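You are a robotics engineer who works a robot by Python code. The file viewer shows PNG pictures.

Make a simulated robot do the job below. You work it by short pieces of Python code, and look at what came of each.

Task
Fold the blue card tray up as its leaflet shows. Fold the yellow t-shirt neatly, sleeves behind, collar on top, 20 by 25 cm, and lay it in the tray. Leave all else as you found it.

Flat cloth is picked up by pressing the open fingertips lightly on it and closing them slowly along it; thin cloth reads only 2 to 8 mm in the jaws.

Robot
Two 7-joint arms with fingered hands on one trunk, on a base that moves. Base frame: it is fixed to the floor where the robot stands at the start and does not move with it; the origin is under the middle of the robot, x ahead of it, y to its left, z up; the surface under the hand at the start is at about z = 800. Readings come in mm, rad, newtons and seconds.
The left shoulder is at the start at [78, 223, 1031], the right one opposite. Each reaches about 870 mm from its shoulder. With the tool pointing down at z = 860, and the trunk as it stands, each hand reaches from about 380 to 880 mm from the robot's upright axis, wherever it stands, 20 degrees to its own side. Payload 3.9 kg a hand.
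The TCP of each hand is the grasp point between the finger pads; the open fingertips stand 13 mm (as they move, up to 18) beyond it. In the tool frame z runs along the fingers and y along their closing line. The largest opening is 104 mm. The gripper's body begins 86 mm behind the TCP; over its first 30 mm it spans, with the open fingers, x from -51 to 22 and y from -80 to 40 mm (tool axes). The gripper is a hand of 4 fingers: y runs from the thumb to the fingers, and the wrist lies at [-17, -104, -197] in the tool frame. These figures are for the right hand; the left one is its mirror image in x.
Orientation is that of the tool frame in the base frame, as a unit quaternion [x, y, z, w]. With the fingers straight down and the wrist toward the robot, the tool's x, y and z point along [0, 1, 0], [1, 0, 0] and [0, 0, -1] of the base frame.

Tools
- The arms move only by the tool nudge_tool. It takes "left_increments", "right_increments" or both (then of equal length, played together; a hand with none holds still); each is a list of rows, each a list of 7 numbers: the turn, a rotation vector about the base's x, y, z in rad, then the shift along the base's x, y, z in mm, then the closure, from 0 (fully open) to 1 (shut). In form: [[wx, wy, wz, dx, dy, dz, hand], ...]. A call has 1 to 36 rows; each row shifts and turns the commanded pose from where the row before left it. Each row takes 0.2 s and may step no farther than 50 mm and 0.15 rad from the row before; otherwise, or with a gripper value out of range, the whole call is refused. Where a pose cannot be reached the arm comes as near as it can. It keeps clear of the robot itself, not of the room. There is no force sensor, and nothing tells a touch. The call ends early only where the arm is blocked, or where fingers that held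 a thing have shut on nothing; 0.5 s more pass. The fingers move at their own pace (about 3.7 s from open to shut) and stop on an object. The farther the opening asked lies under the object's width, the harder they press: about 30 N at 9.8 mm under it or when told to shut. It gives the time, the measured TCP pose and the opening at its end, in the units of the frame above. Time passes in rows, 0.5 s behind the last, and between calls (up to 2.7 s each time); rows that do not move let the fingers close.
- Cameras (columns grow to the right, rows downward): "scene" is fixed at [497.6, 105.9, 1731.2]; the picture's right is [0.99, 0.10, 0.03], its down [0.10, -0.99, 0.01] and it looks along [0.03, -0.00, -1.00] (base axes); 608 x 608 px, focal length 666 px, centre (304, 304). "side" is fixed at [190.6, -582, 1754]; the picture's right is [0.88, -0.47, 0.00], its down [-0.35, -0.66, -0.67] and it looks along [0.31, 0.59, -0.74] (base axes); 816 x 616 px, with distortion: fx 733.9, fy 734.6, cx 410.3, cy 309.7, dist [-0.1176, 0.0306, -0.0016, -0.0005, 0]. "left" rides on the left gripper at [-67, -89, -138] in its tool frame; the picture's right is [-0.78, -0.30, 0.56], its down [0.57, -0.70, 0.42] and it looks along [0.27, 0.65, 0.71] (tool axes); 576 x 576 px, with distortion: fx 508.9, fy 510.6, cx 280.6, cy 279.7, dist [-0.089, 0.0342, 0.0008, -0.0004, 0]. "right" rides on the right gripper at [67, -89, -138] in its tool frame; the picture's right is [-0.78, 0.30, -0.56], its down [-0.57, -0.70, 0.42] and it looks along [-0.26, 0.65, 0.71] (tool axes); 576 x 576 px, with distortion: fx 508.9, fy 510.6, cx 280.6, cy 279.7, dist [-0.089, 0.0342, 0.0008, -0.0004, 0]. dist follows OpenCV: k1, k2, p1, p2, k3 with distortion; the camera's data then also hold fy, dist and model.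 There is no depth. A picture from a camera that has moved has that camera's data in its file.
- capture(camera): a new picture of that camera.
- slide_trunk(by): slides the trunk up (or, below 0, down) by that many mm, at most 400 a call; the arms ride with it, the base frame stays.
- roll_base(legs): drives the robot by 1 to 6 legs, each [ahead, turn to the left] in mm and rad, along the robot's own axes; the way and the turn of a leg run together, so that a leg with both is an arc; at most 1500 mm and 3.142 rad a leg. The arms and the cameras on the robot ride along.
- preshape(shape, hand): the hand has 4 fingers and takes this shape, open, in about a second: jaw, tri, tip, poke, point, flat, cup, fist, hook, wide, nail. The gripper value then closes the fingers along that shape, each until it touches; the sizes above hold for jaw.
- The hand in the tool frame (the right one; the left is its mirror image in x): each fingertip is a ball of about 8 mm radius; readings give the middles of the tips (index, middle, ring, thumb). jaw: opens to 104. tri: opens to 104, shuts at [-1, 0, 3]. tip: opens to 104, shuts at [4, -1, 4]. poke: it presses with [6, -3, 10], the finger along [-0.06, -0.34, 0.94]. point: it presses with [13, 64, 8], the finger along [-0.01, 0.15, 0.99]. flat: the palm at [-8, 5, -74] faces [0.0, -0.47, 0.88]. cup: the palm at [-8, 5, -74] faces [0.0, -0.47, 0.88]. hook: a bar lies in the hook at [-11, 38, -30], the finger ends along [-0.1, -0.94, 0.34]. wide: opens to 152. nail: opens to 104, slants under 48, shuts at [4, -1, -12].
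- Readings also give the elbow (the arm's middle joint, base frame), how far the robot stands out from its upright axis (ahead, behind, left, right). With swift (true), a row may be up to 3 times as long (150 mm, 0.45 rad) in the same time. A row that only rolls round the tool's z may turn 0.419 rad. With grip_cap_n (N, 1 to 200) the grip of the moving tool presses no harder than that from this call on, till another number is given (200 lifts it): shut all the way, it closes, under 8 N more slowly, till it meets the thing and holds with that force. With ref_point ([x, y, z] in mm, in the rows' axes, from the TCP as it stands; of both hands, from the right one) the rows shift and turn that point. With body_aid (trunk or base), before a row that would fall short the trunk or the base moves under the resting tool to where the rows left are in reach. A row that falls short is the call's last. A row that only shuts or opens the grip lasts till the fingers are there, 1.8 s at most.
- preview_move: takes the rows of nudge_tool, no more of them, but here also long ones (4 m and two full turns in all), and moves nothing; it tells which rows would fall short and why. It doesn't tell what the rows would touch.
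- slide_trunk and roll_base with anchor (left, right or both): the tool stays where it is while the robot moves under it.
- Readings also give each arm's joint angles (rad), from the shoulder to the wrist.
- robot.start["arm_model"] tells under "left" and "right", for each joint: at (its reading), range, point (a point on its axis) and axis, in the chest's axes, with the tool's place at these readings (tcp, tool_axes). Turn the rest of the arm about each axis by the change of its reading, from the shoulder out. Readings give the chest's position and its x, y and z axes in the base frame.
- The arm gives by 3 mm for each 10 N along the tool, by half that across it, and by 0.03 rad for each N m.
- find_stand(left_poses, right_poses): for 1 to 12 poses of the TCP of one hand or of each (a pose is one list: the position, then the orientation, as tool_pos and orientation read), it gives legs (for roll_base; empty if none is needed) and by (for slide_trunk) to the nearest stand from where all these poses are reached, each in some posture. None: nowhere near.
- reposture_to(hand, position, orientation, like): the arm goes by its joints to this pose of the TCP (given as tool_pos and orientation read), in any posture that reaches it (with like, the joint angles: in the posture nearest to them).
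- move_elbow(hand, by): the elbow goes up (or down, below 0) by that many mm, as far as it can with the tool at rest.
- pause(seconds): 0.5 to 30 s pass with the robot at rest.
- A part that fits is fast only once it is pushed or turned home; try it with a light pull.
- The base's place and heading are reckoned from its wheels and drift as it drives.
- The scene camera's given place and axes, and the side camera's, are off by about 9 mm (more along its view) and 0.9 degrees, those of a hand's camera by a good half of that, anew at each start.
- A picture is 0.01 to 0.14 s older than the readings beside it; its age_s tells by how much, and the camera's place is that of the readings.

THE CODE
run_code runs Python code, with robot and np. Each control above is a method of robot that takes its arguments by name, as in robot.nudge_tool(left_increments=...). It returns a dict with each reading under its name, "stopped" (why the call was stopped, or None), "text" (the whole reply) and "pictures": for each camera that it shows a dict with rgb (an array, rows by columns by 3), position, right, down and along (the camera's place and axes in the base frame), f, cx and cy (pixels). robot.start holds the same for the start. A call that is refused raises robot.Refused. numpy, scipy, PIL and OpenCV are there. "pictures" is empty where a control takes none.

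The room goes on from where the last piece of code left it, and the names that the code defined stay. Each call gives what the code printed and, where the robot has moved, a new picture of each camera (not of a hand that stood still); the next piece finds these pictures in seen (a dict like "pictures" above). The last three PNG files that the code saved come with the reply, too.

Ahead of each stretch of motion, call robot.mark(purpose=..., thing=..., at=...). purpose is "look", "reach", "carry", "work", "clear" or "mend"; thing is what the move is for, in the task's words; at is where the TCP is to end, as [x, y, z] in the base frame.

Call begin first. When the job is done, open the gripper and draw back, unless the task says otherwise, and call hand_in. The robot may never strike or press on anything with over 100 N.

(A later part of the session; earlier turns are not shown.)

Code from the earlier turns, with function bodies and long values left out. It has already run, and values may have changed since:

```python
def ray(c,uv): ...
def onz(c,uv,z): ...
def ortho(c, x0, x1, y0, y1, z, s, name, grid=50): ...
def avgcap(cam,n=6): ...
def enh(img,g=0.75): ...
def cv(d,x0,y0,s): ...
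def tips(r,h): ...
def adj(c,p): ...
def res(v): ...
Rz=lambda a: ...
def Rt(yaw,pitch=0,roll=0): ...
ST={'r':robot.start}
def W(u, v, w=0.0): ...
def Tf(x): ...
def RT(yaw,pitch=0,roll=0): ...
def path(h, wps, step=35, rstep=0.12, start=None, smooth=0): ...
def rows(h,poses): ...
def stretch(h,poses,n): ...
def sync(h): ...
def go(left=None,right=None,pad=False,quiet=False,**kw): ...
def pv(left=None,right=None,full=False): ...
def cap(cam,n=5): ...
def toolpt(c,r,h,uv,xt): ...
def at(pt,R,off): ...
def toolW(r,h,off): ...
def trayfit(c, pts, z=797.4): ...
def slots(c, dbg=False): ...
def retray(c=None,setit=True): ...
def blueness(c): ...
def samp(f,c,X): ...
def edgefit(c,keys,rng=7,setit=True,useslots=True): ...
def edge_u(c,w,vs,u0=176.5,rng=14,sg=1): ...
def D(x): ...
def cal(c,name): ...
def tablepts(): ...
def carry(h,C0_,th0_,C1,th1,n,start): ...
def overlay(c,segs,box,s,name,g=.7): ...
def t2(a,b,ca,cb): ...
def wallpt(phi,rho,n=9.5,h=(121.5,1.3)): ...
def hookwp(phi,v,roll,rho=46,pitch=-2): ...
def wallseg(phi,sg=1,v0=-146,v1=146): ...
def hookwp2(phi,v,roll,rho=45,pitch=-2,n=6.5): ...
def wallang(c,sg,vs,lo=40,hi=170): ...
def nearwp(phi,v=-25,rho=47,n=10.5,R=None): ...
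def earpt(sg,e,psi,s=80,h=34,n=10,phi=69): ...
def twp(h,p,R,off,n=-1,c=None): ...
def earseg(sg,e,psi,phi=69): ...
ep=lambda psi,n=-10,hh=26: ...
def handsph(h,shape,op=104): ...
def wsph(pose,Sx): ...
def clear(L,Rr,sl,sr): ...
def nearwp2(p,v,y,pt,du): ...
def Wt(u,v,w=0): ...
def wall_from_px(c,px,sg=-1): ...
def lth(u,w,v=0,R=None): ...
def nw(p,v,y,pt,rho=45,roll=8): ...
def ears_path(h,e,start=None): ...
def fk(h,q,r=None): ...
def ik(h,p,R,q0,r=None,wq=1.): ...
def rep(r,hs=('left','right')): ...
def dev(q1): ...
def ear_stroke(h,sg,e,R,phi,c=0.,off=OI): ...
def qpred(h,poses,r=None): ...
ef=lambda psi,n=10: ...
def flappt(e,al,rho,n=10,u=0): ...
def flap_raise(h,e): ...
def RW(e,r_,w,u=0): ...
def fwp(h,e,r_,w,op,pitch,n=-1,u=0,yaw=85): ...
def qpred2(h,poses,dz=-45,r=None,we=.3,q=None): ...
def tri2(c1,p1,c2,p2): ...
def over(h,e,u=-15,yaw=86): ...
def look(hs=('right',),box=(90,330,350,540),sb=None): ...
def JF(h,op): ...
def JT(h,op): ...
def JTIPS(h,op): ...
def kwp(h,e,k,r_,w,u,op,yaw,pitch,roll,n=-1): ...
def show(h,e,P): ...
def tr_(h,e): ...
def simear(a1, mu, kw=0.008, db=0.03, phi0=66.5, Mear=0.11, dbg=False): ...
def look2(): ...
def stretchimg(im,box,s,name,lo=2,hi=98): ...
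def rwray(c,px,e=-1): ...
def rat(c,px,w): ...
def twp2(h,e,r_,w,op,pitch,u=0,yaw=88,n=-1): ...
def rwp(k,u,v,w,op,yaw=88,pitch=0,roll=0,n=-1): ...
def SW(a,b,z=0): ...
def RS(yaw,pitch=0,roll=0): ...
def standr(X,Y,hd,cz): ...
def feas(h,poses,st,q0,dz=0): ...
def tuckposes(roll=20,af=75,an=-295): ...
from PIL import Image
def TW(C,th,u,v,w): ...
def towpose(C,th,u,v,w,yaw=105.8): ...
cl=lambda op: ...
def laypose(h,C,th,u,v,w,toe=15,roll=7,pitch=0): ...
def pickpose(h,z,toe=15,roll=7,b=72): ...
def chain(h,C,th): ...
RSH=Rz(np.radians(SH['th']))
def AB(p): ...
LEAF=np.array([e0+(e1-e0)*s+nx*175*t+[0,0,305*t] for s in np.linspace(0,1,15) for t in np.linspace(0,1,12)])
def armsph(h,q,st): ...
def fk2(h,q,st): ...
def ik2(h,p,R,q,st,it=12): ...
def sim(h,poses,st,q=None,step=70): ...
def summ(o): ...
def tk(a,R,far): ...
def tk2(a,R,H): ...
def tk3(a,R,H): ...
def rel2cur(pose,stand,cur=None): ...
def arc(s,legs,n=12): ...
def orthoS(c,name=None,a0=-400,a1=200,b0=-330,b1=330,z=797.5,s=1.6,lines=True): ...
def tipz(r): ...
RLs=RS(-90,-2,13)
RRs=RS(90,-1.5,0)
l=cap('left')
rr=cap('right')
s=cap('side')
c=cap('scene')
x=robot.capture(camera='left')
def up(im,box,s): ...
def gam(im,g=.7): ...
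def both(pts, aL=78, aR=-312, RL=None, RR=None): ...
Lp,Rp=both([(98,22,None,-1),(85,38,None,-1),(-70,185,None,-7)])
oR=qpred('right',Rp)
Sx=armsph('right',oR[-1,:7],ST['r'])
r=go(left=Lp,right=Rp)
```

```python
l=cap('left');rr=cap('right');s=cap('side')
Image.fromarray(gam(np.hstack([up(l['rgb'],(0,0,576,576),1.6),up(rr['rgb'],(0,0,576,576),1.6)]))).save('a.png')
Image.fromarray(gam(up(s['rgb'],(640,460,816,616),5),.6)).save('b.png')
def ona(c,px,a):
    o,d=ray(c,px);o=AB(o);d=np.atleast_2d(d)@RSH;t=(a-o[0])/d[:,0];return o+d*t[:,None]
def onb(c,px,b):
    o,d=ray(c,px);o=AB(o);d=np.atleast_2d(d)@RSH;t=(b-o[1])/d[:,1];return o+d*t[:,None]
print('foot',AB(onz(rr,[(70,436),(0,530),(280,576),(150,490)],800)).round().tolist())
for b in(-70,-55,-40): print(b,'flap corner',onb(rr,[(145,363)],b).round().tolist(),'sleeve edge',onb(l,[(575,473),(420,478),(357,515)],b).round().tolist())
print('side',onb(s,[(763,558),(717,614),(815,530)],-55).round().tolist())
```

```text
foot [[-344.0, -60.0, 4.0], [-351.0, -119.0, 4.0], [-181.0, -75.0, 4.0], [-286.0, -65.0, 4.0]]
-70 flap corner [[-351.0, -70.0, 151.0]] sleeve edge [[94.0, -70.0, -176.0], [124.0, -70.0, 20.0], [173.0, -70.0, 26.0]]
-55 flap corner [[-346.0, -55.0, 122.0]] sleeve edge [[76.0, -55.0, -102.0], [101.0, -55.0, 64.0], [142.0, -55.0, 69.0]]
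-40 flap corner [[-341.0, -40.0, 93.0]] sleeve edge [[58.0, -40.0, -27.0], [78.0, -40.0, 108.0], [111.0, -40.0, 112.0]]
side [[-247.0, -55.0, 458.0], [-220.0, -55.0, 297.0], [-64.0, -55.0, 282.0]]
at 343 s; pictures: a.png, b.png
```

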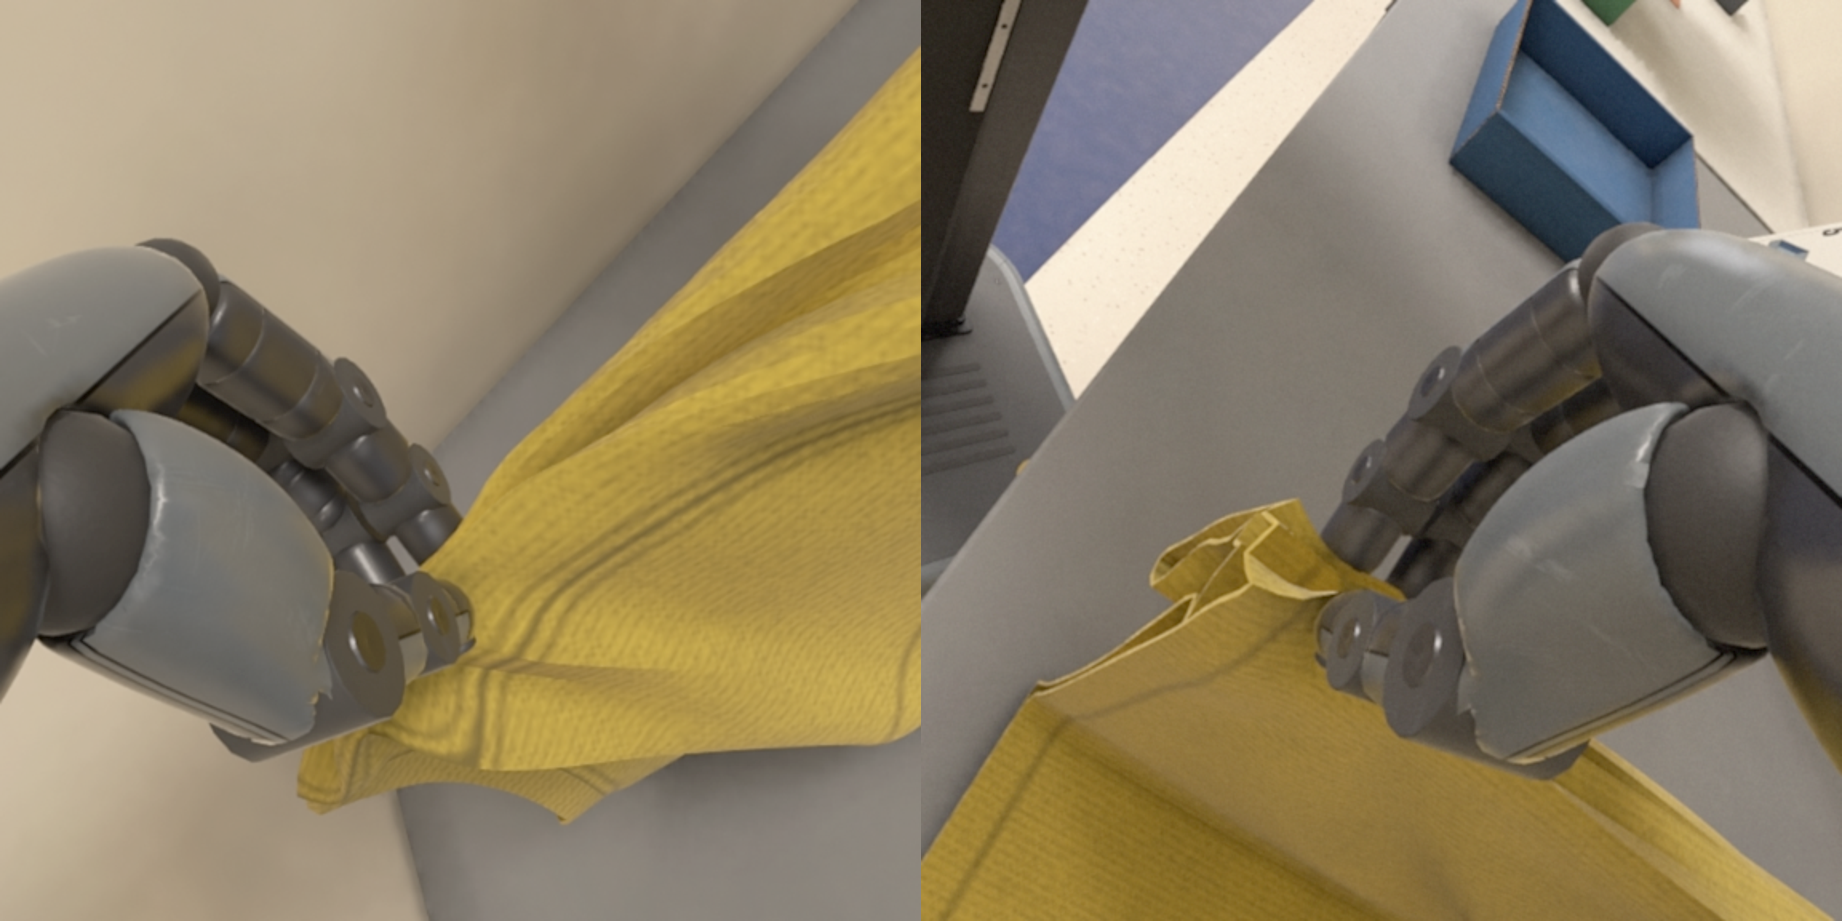

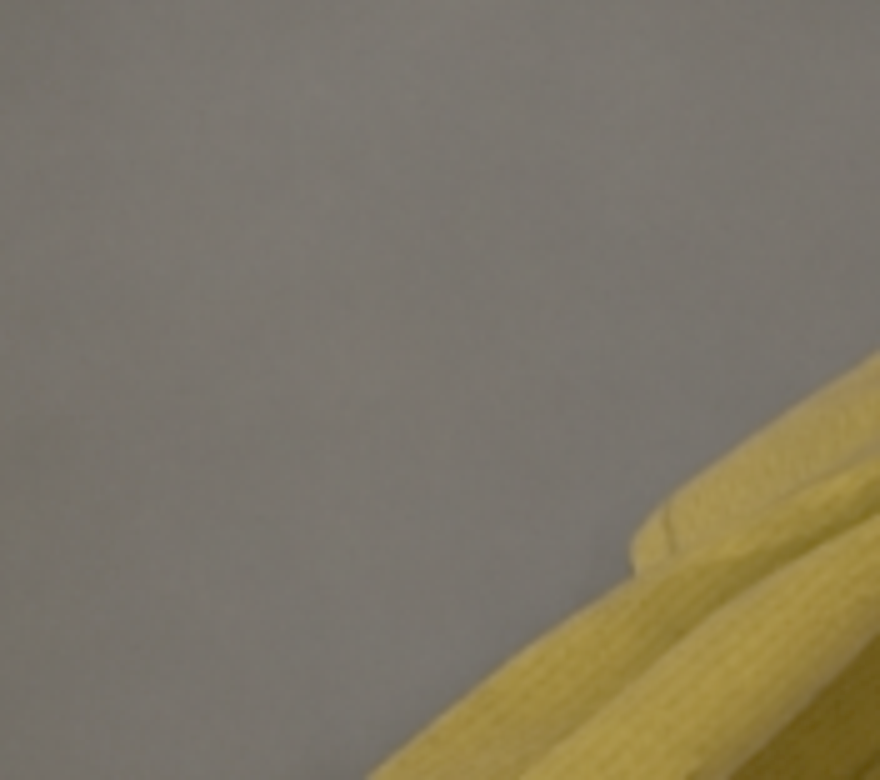

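```python
for a in(25,40,55): print(a,ona(l,[(560,464),(575,460)],a).round().tolist())
for a in(-75,-60,-45): print(a,ona(s,[(767,570)],a).round().tolist())
o,d=ray(l,[(560,464)]);o=AB(o);d=(np.atleast_2d(d)@RSH)[0]
P0=np.array([72,-64,172]) # pinch exit
for z in(0,15,30,45,60):
    p=o+d*(z-o[2])/d[2];print(p.round(),'dist from pinch',np.linalg.norm(p-P0).round())
print('flat distance thumb->tip',np.hypot(78-30,282-137))
```

```text
25 [[25.0, -16.0, 115.0], [25.0, -19.0, 94.0]]
40 [[40.0, -29.0, 57.0], [40.0, -33.0, 30.0]]
55 [[55.0, -42.0, -0.0], [55.0, -47.0, -34.0]]
-75 [[-75.0, -48.0, 183.0]]
-60 [[-60.0, -47.0, 159.0]]
-45 [[-45.0, -46.0, 136.0]]
[ 55. -42.   0.] dist from pinch 174.0
[ 51. -39.  15.] dist from pinch 160.0
[ 47. -35.  30.] dist from pinch 147.0
[ 43. -32.  45.] dist from pinch 134.0
[ 39. -28.  60.] dist from pinch 122.0
flat distance thumb->tip 152.73833834371774
at 343 s; pictures: none, as the robot has not moved
```

```python
Lp,Rp=both([(-58,166,None,-1),(-42,152,None,-1),(-22,141,None,-1),(0,131,None,-1),(22,118,None,-1),(42,104,None,-1)])
robot.mark(purpose='work',thing='yellow t-shirt',at=[float(x) for x in SW(78,135,18)])
r=go(left=Lp,right=Rp)
l=cap('left');rr=cap('right');s=cap('side')
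Image.fromarray(gam(np.hstack([up(l['rgb'],(0,0,576,576),1.5),up(rr['rgb'],(0,0,576,576),1.5)]))).save('a.png')
Image.fromarray(gam(up(s['rgb'],(500,400,816,616),4),.6)).save('b.png')
```

```text
left [824.7, -394.6, 900.8] err [-2.1  0.   0.8] [-0.     0.002  0.002] open 6.7 q [1.32, 1.1, -1.48, 1.61, 1.49, -0.57, -0.17] elbow [611.9, 7.0, 1182.0]
right [436.8, -430.2, 899.9] err [-1.6  0.4 -0.1] [ 0.    -0.005 -0.003] open 11.3 q [1.64, 1.18, -1.7, 2.21, 2.33, -0.85, -1.25] elbow [193.0, -698.1, 1253.2]
t 344.7 stopped None chest [139.6, -196.3, 1161.0] []
at 345 s; pictures: scene, right, left, side, a.png, b.png
```

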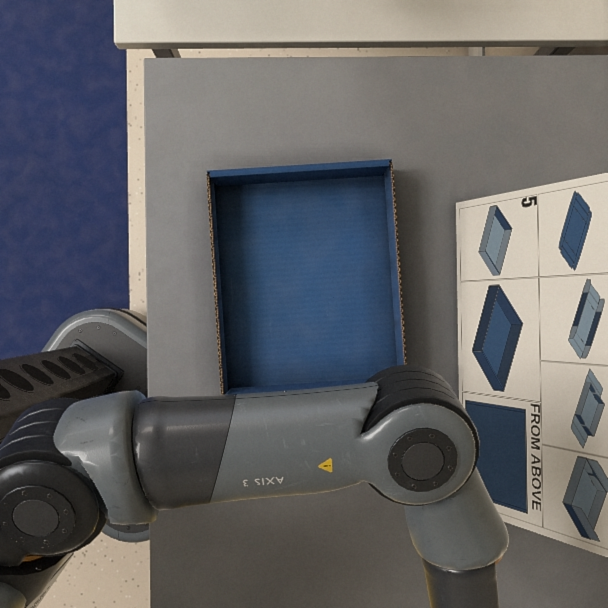

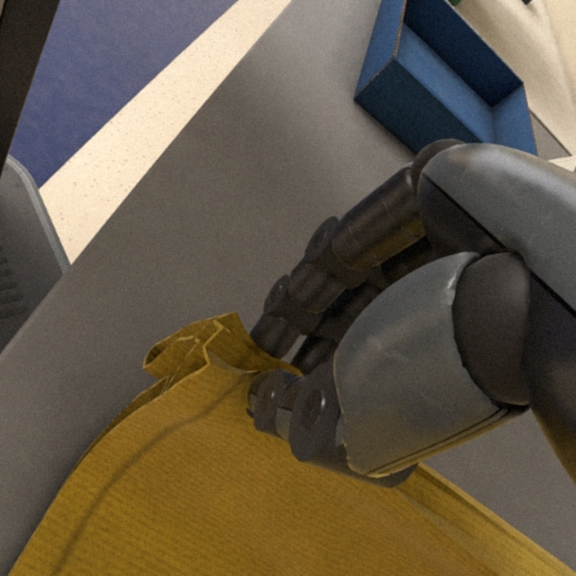

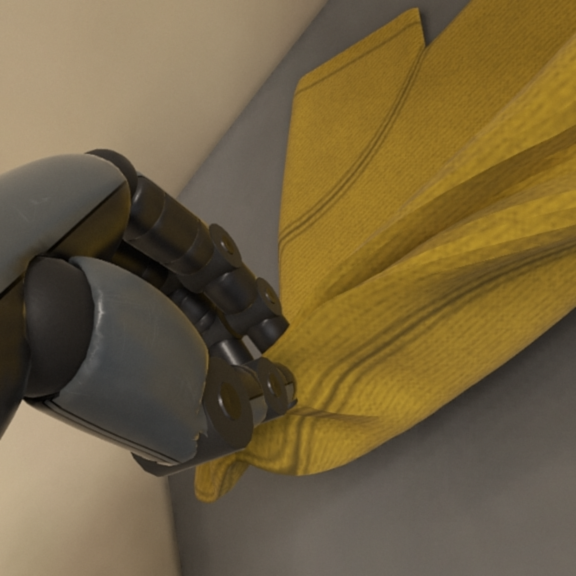

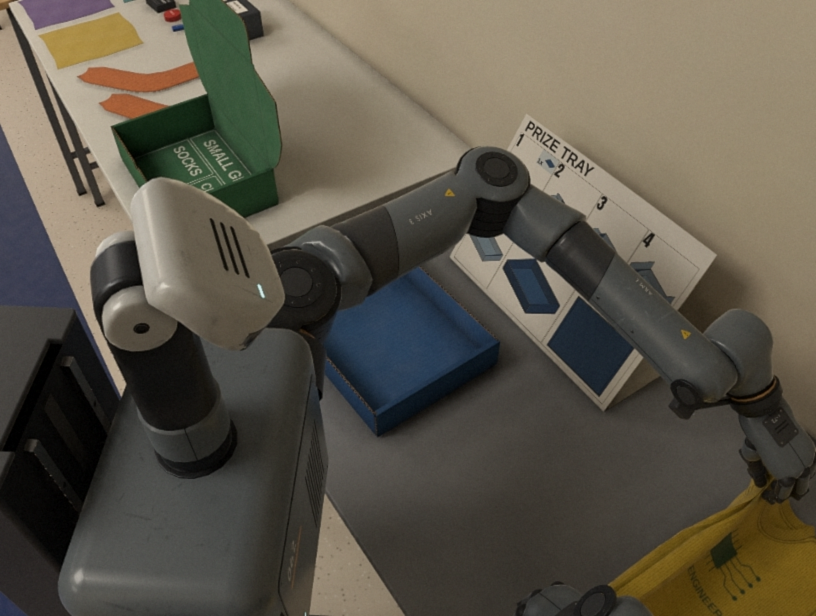

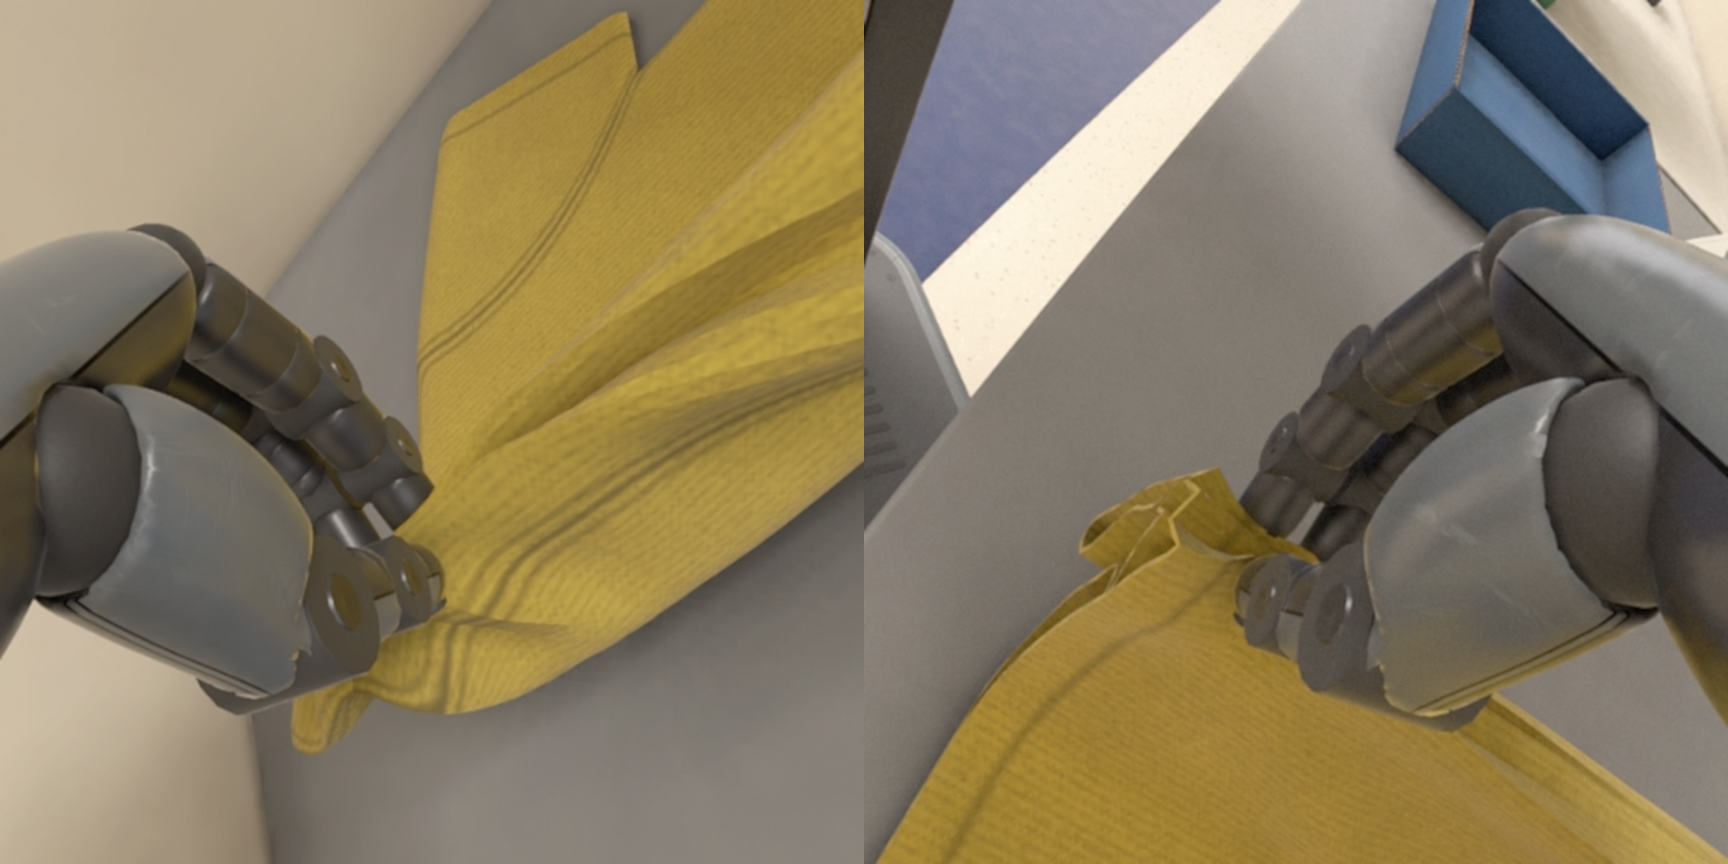

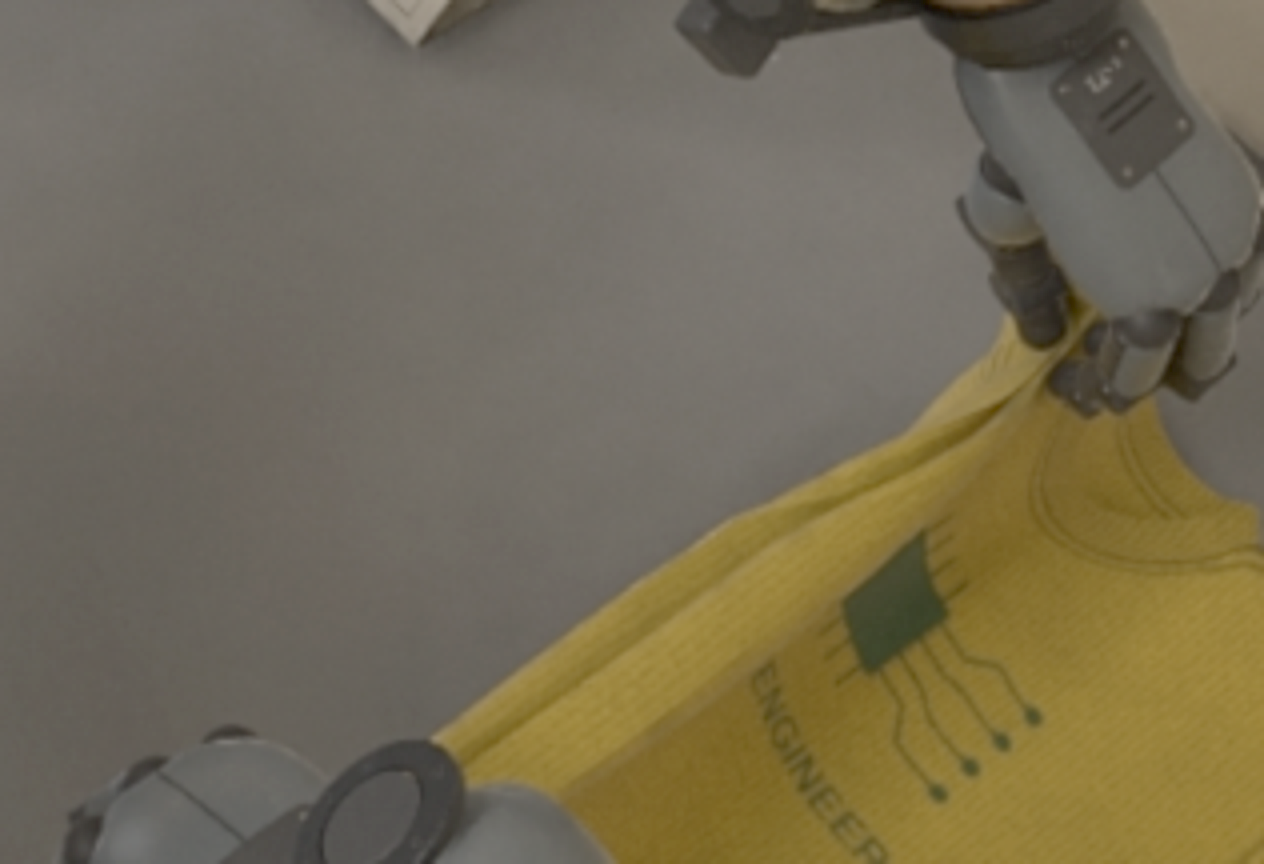

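```python
Lp,Rp=both([(62,89,None,-1),(82,73,None,-1),(101,57,None,-1),(118,43,None,-1),(131,31,None,-1),(138,22,None,-1)])
oL=qpred('left',Lp);Sx=armsph('left',oL[-1,:7],ST['r']);print('leaf',(np.linalg.norm(Sx[:,None,:3]-LEAF[None],axis=2)-Sx[:,3:]).min())
pv(left=Lp,right=Rp)
r=go(left=Lp,right=Rp);tipz(r)
def look(z=802,box=(440,380,816,616)):
    global l,rr,s,c
    l=cap('left');rr=cap('right');s=cap('side');c=cap('scene')
    Image.fromarray(gam(np.hstack([up(l['rgb'],(0,0,576,576),1.5),up(rr['rgb'],(0,0,576,576),1.5)]))).save('a.png')
    Image.fromarray(gam(up(s['rgb'],box,4),.6)).save('b.png')
look()
```

```text
left qmin [1.15, 1.14, -1.54, 1.65, 1.46, -0.54, -0.28, 0.0] 
     qmax [1.29, 1.27, -1.49, 1.73, 1.48, -0.38, -0.19, 0.0]
leaf 43.844804129015145
every row is in reach
left fingertips at the last pose, as now bent (base frame): [[811.0, -313.0, 814.0], [829.0, -310.0, 818.0], [846.0, -303.0, 825.0], [814.0, -294.0, 819.0]]
right fingertips at the last pose, as now bent (base frame): [[419.0, -323.0, 816.0], [438.0, -320.0, 816.0], [457.0, -323.0, 819.0], [429.0, -340.0, 818.0]]
left [816.3, -298.7, 819.1] err [-1.6  0.3  1.1] [-0.     0.004  0.   ] open 6.7 q [1.13, 1.27, -1.51, 1.73, 1.45, -0.39, -0.28] elbow [592.0, 66.9, 1163.1]
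right [427.8, -334.4, 818.8] err [-1.8  0.6  0.8] [-0.002 -0.003 -0.003] open 11.3 q [1.65, 0.83, -1.88, 2.22, 2.06, -0.49, -0.98] elbow [280.1, -659.0, 1228.9]
t 346.8 stopped None chest [139.6, -196.0, 1161.0] []
left tips abz [[69.4, 125.5, 813.6], [87.8, 126.9, 817.8], [105.6, 131.8, 825.1], [74.6, 143.5, 817.9]] tool [[-8.2, 12.8, 4.2], [10.7, 11.5, 4.2], [29.7, 6.9, 0.8], [-2.0, -5.1, 0.6]]
right tips abz [[-321.6, 151.6, 815.7], [-302.1, 152.0, 815.8], [-283.6, 147.4, 819.5], [-313.4, 132.7, 818.1]] tool [[7.9, 12.7, 3.4], [-11.6, 13.2, 3.4], [-30.1, 8.7, -0.4], [-0.3, -6.1, 0.6]]
at 347 s; pictures: scene, right, left, side, a.png, b.png
```

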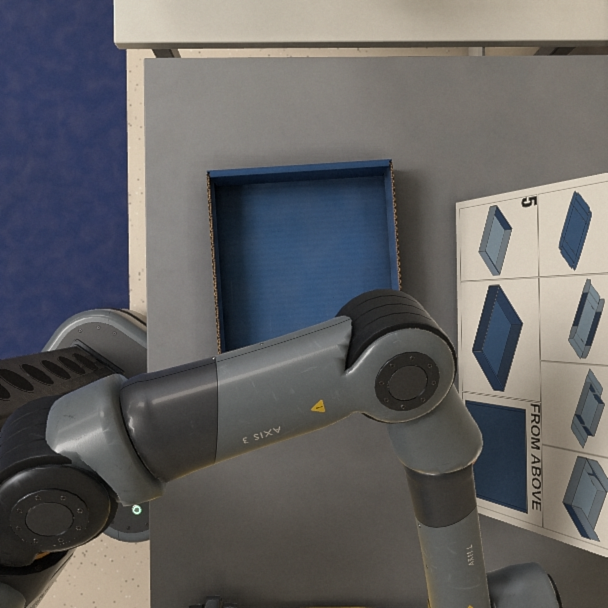

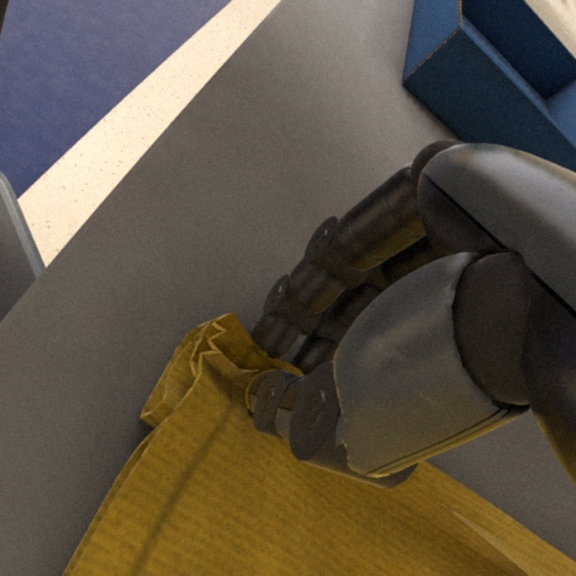

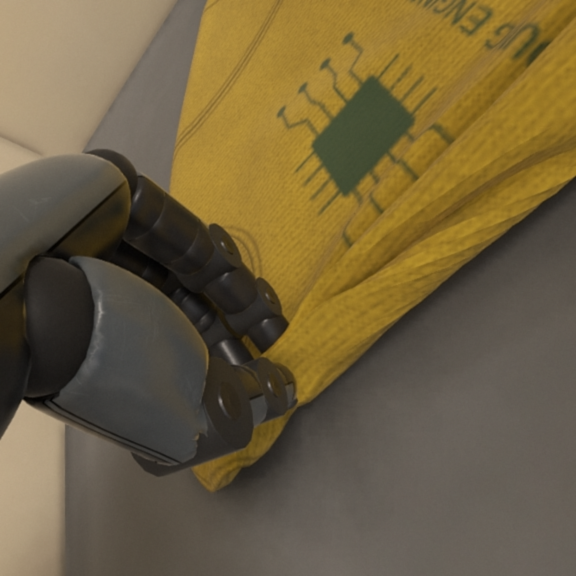

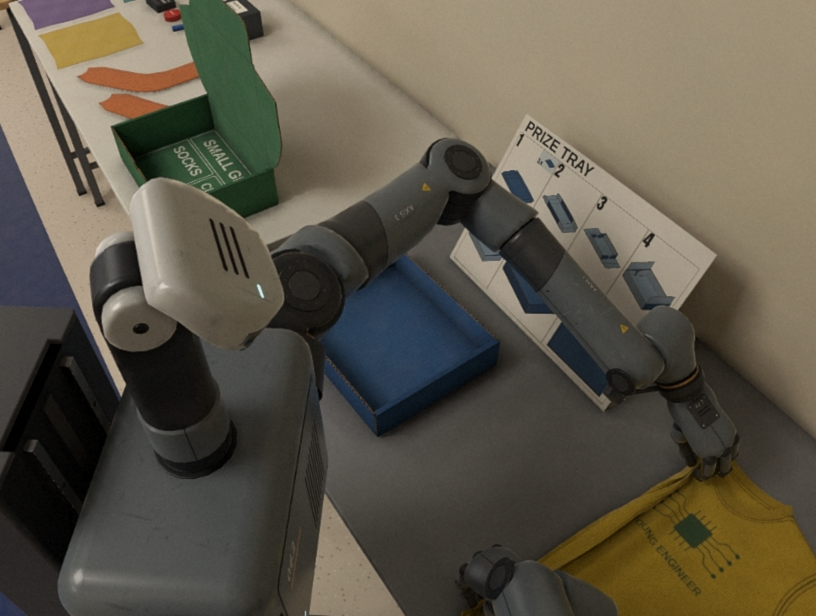

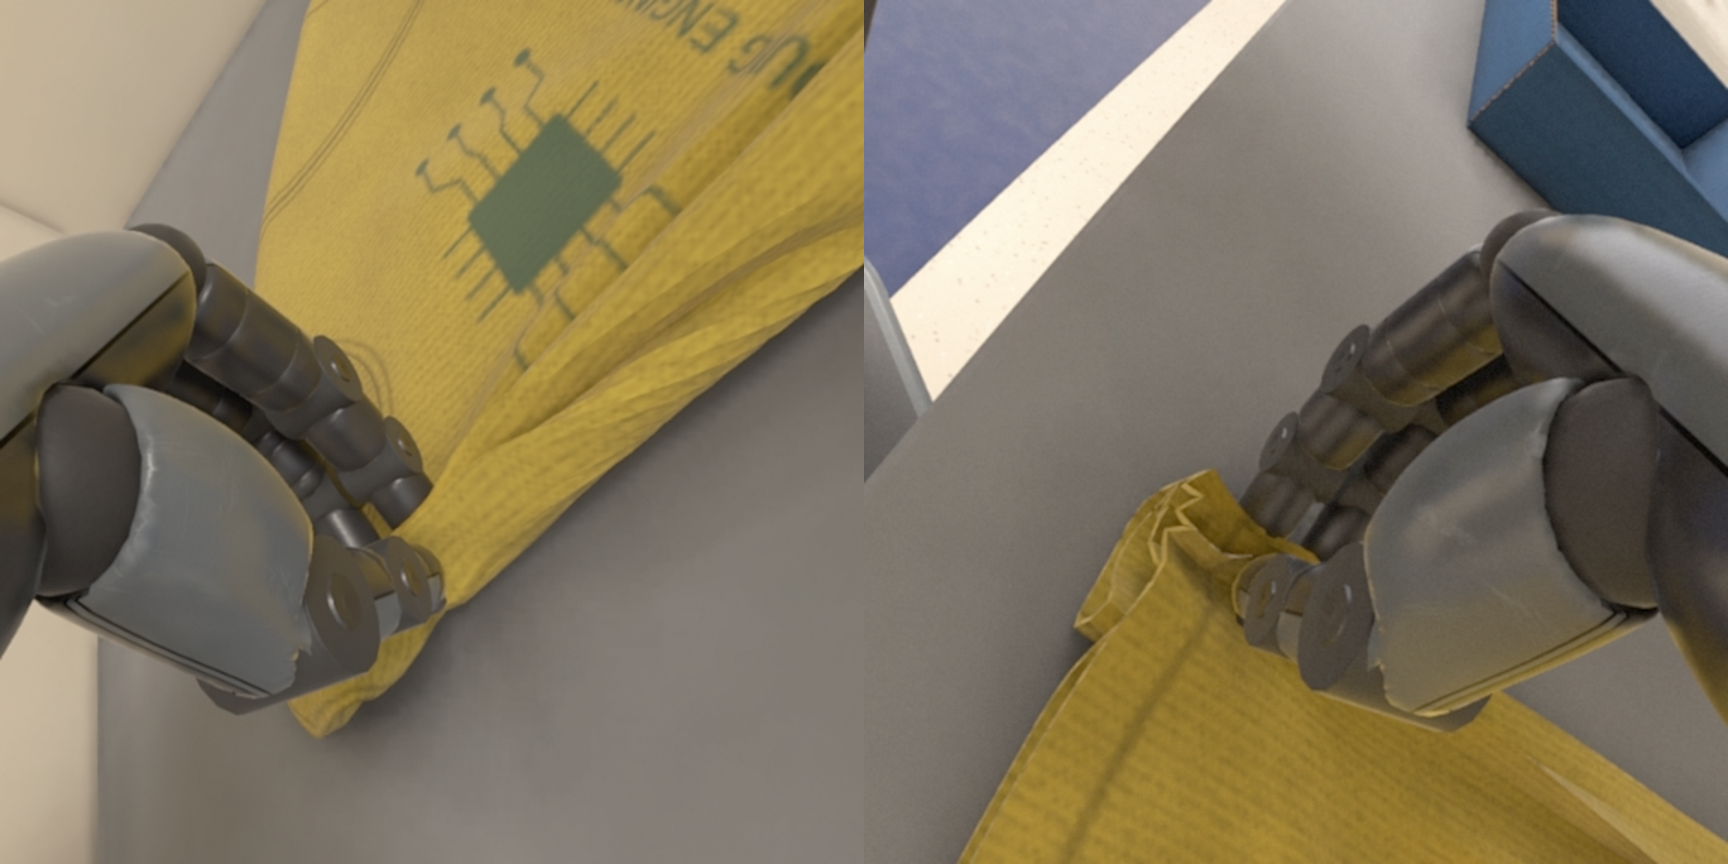

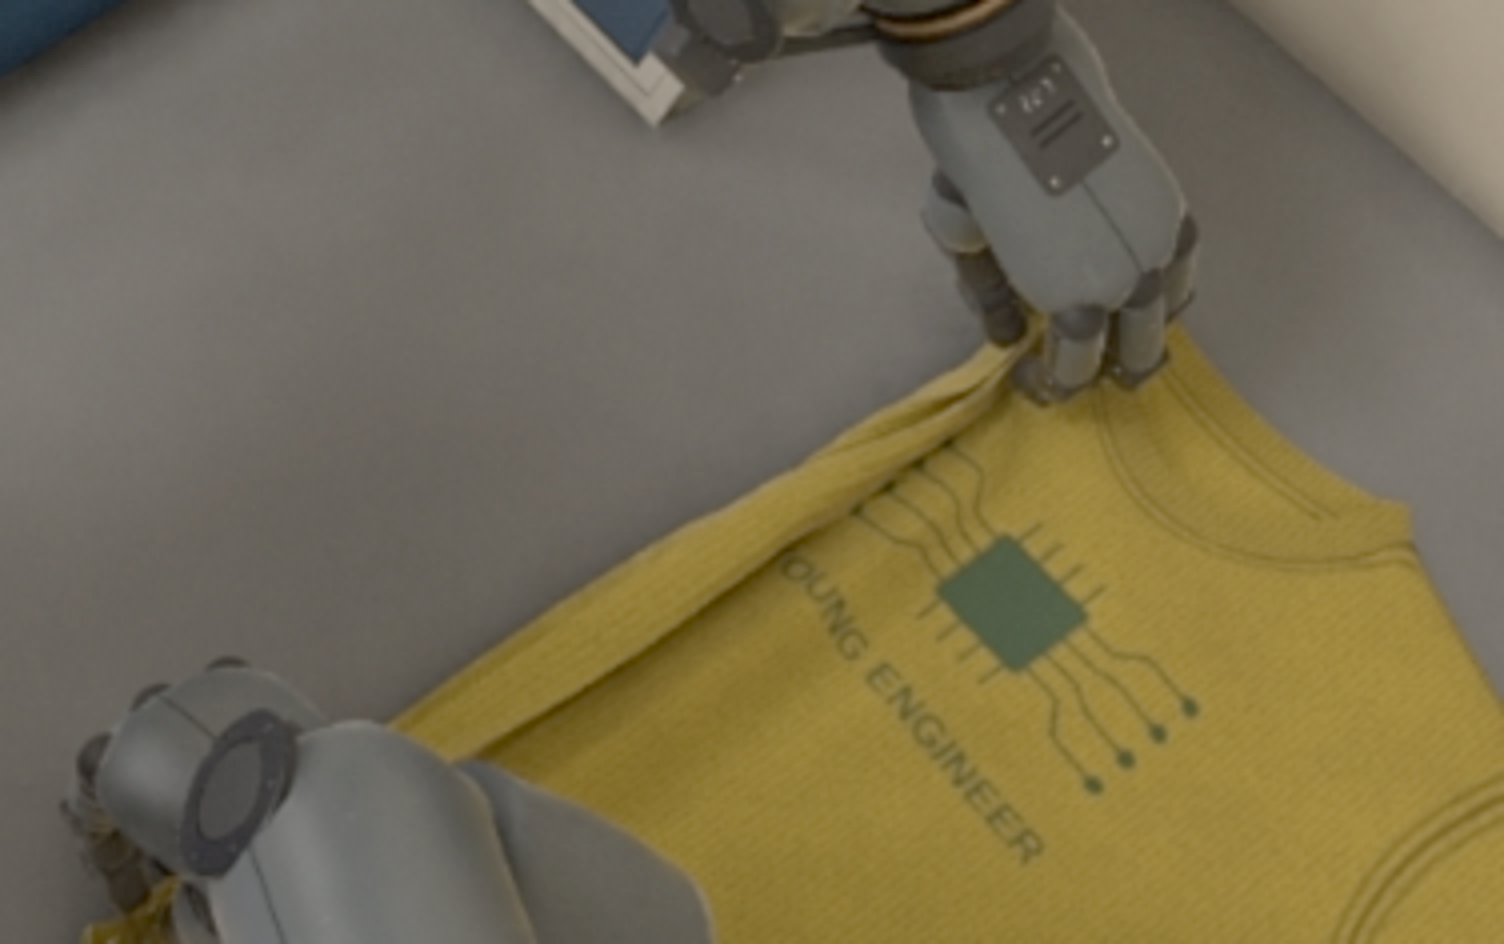

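```python
Lp,Rp=both([(138,22,cl(10),-1),(158,22,cl(44),-6)])
Lp2=path('left',[(SW(78,138,22),None,cl(10),-1),(SW(78,158,22),RS(-90,4,14),cl(44),-6)])
oL=qpred('left',Lp2);Sx=armsph('left',oL[-1,:7],ST['r']);print('leaf',(np.linalg.norm(Sx[:,None,:3]-LEAF[None],axis=2)-Sx[:,3:]).min())
pv(left=Lp2,right=Rp)
robot.mark(purpose='clear',thing='yellow t-shirt',at=[float(x) for x in Lp2[-1][0]])
r=go(left=Lp2,right=Rp);tipz(r);look()
```

```text
left qmin [1.13, 1.27, -1.54, 1.72, 1.39, -0.49, -0.28, 0.0] 
     qmax [1.16, 1.29, -1.51, 1.75, 1.45, -0.39, -0.23, 0.0]
leaf 51.82271124283632
every row is in reach
left fingertips at the last pose, as now bent (base frame): [[809.0, -292.0, 813.0], [827.0, -290.0, 817.0], [844.0, -284.0, 825.0], [812.0, -274.0, 819.0]]
right fingertips at the last pose, as now bent (base frame): [[418.0, -303.0, 816.0], [436.0, -300.0, 816.0], [456.0, -303.0, 819.0], [427.0, -320.0, 818.0]]
left [814.2, -278.8, 819.0] err [-1.9  0.3  1. ] [-0.003  0.002  0.001] open 41.0 q [1.15, 1.29, -1.53, 1.76, 1.38, -0.49, -0.23] elbow [591.1, 70.1, 1169.0]
right [425.9, -314.6, 818.3] err [-1.8  0.5  0.3] [-0.004 -0.001 -0.002] open 43.4 q [1.68, 0.77, -1.9, 2.22, 2.02, -0.44, -0.9] elbow [293.9, -647.1, 1231.8]
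t 348.9 stopped None chest [139.8, -195.8, 1161.0] []
left tips abz [[67.8, 129.0, 810.6], [87.3, 128.5, 816.0], [107.6, 127.8, 824.2], [76.9, 188.3, 817.4]] tool [[-9.7, 30.0, 4.2], [10.6, 30.1, 3.6], [32.2, 30.3, 0.5], [-0.2, -29.7, 3.7]]
right tips abz [[-321.6, 188.2, 814.7], [-302.7, 188.5, 815.4], [-282.0, 188.5, 818.6], [-313.7, 127.5, 814.8]] tool [[7.9, 29.4, 4.2], [-11.0, 29.8, 3.6], [-31.7, 29.9, 0.4], [-0.1, -31.3, 2.8]]
at 349 s; pictures: scene, right, left, side, a.png, b.png
```

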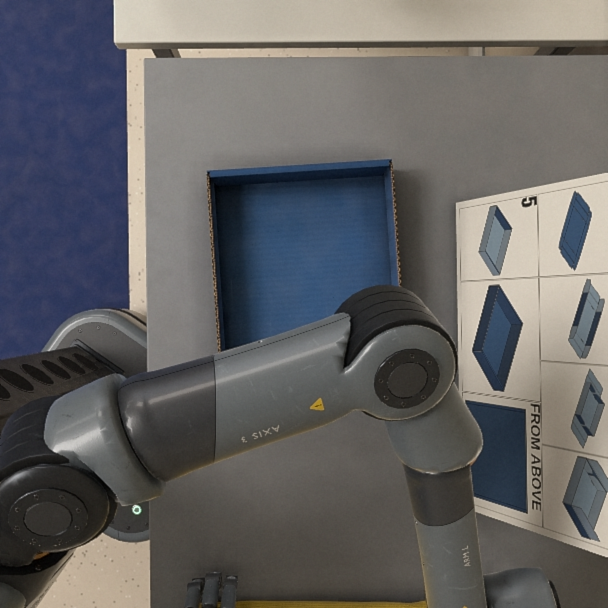

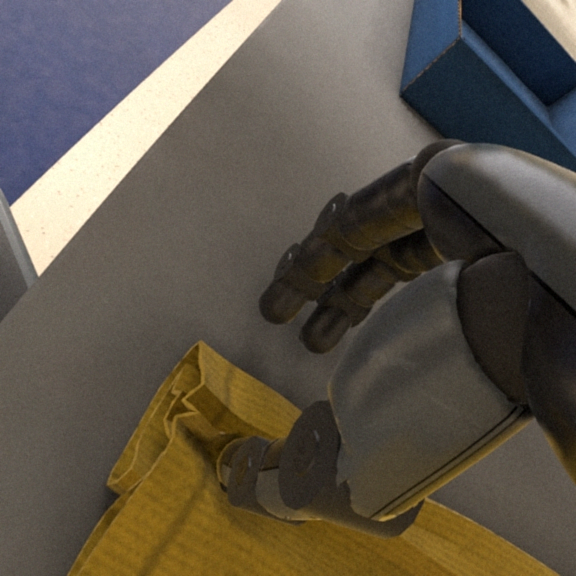

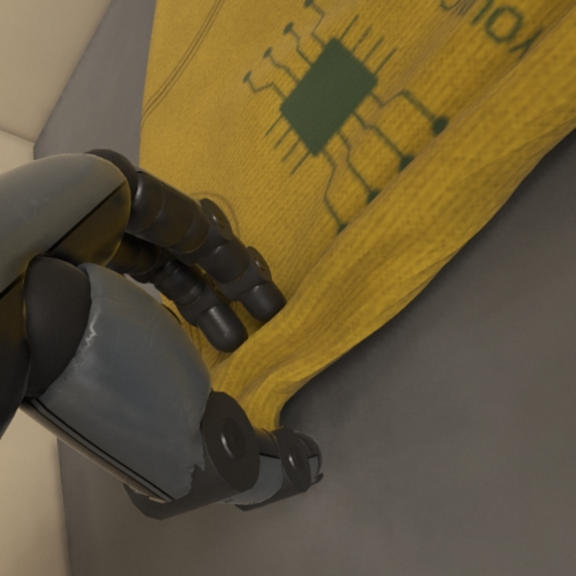

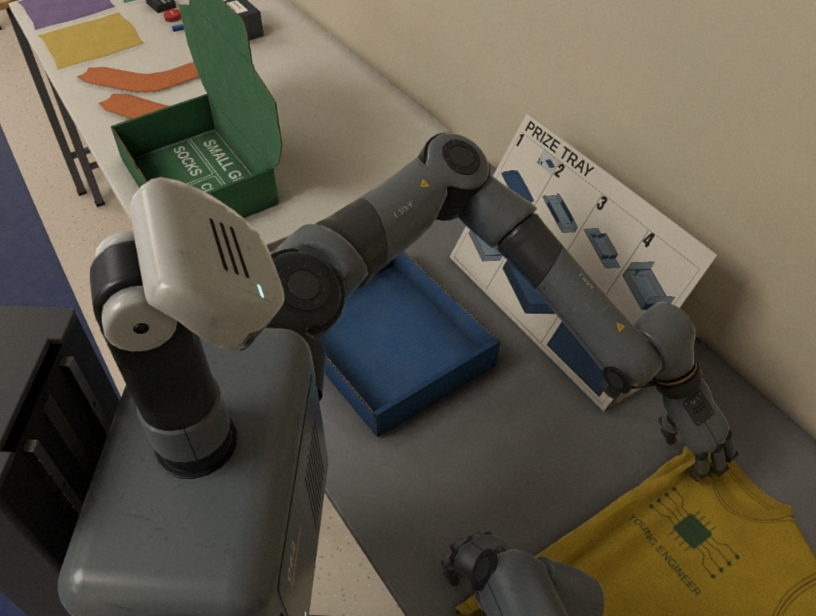

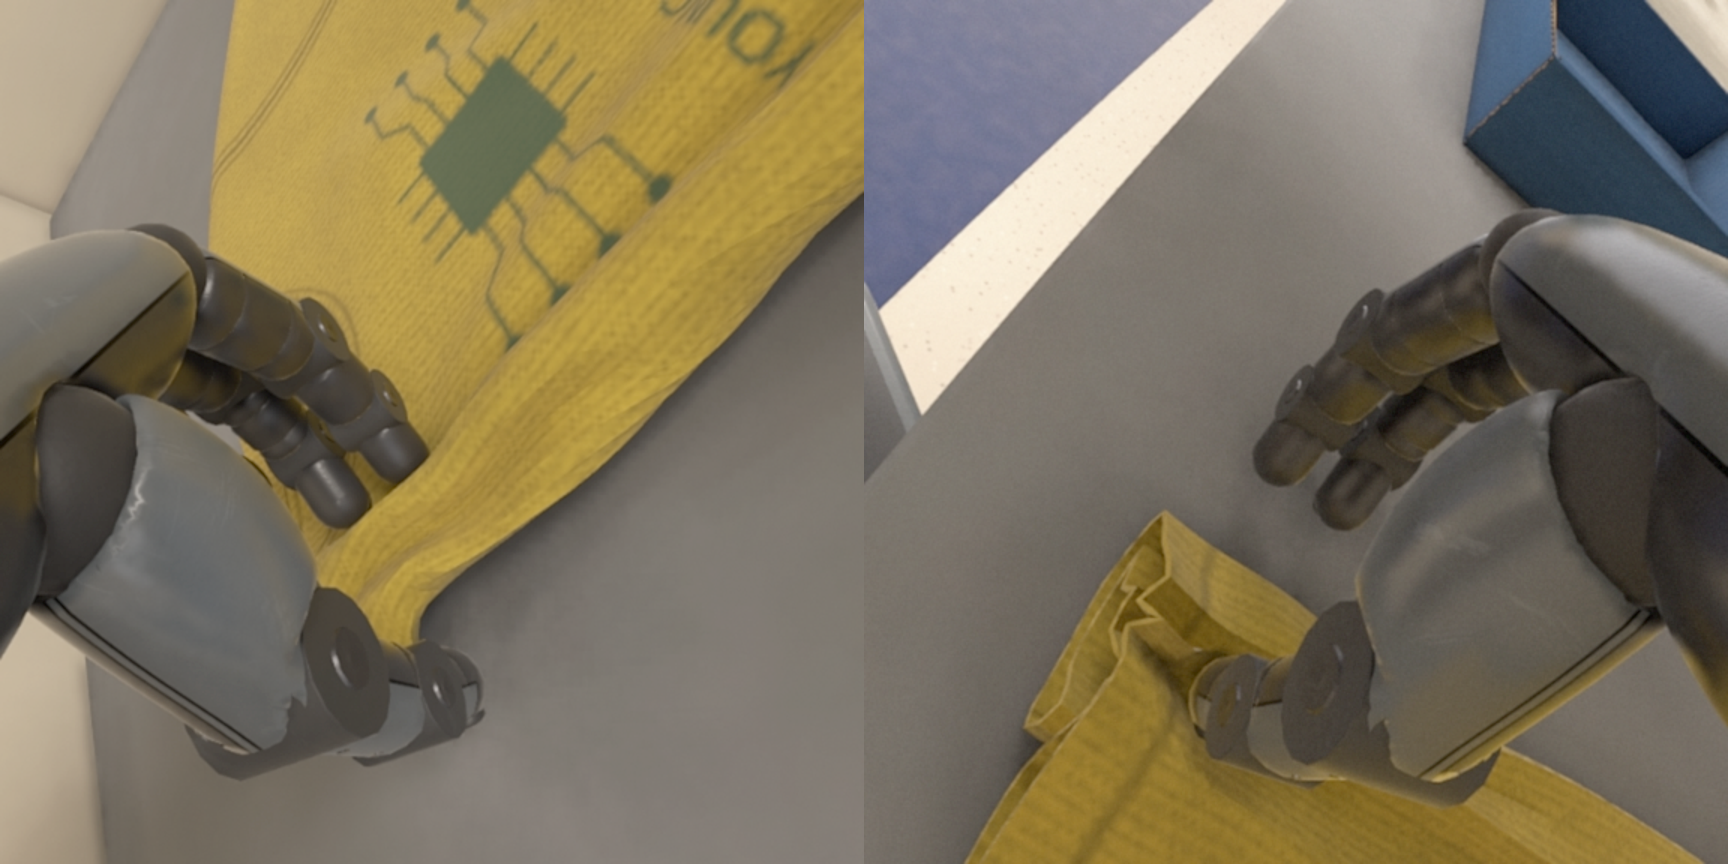

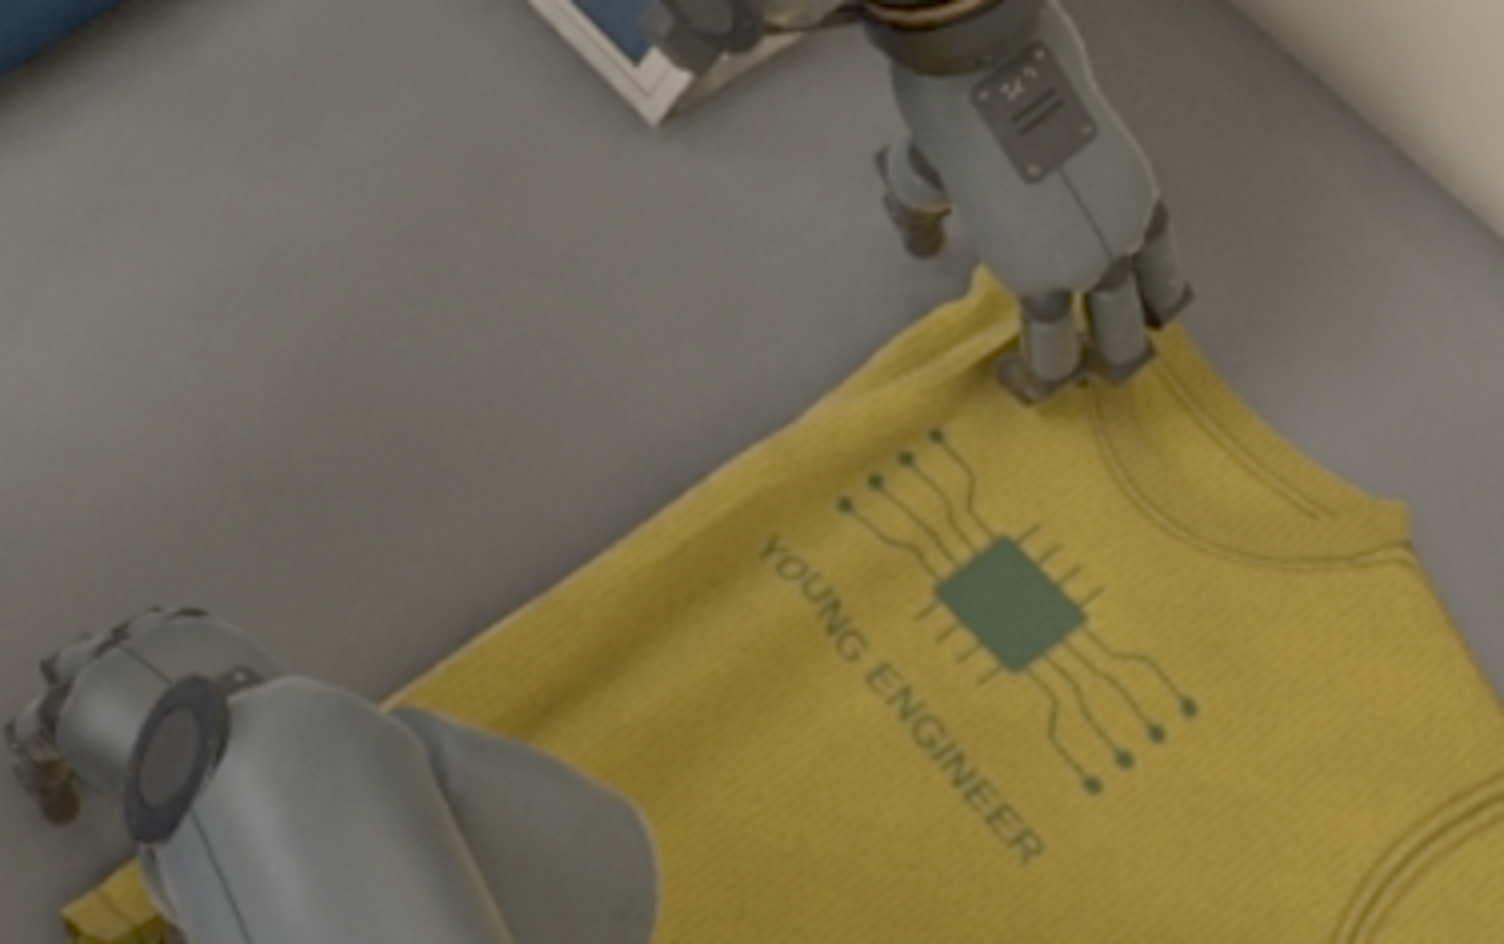

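```python
RLs=RS(-90,-2,13);RRs=RS(90,-1.5,0)
Lp,Rp=both([(160,45,cl(48),-1),(150,75,cl(52),-1),(110,100,cl(56),-1),(-25,105,cl(56),-4)],RL=None,RR=None)
Lp=path('left',[(SW(78,160,45),None,cl(48),-1),(SW(78,150,75),None,cl(52),-1),(SW(78,110,100),None,cl(56),-1),(SW(78,-25,105),RLs,cl(56),-4)])
pv(left=Lp,right=Rp)
robot.mark(purpose='reach',thing='yellow t-shirt',at=[float(x) for x in SW(78,-36,13)])
r=go(left=Lp,right=Rp);look()
Image.fromarray(np.hstack([orthoS(s,None,b0=-100,b1=250,z=803,s=1.7),orthoS(rr,None,b0=-100,b1=250,z=803,s=1.7),orthoS(l,None,b0=-250,b1=100,z=800,s=1.7)])).save('o.png')
```

```text
every row is in reach
left fingertips at the last pose, as now bent (base frame): [[826.0, -492.0, 897.0], [846.0, -490.0, 902.0], [865.0, -488.0, 909.0], [829.0, -432.0, 898.0]]
right fingertips at the last pose, as now bent (base frame): [[432.0, -469.0, 898.0], [452.0, -466.0, 898.0], [472.0, -464.0, 902.0], [446.0, -527.0, 898.0]]
left [830.9, -461.4, 902.0] err [-2.1 -0.1  1. ] [ 0. -0.  0.] open 55.1 q [1.36, 0.88, -1.46, 1.4, 1.5, -0.62, -0.18] elbow [617.0, -55.8, 1167.9]
right [443.1, -496.2, 901.1] err [-1.5  1.1  0.1] [-0.    -0.003 -0.001] open 54.7 q [1.58, 1.26, -1.66, 2.08, 2.39, -1.01, -1.42] elbow [167.9, -706.1, 1244.9]
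t 351.3 stopped None chest [139.5, -195.7, 1160.0] []
at 351 s; pictures: scene, right, left, side, a.png, b.png, o.png
```

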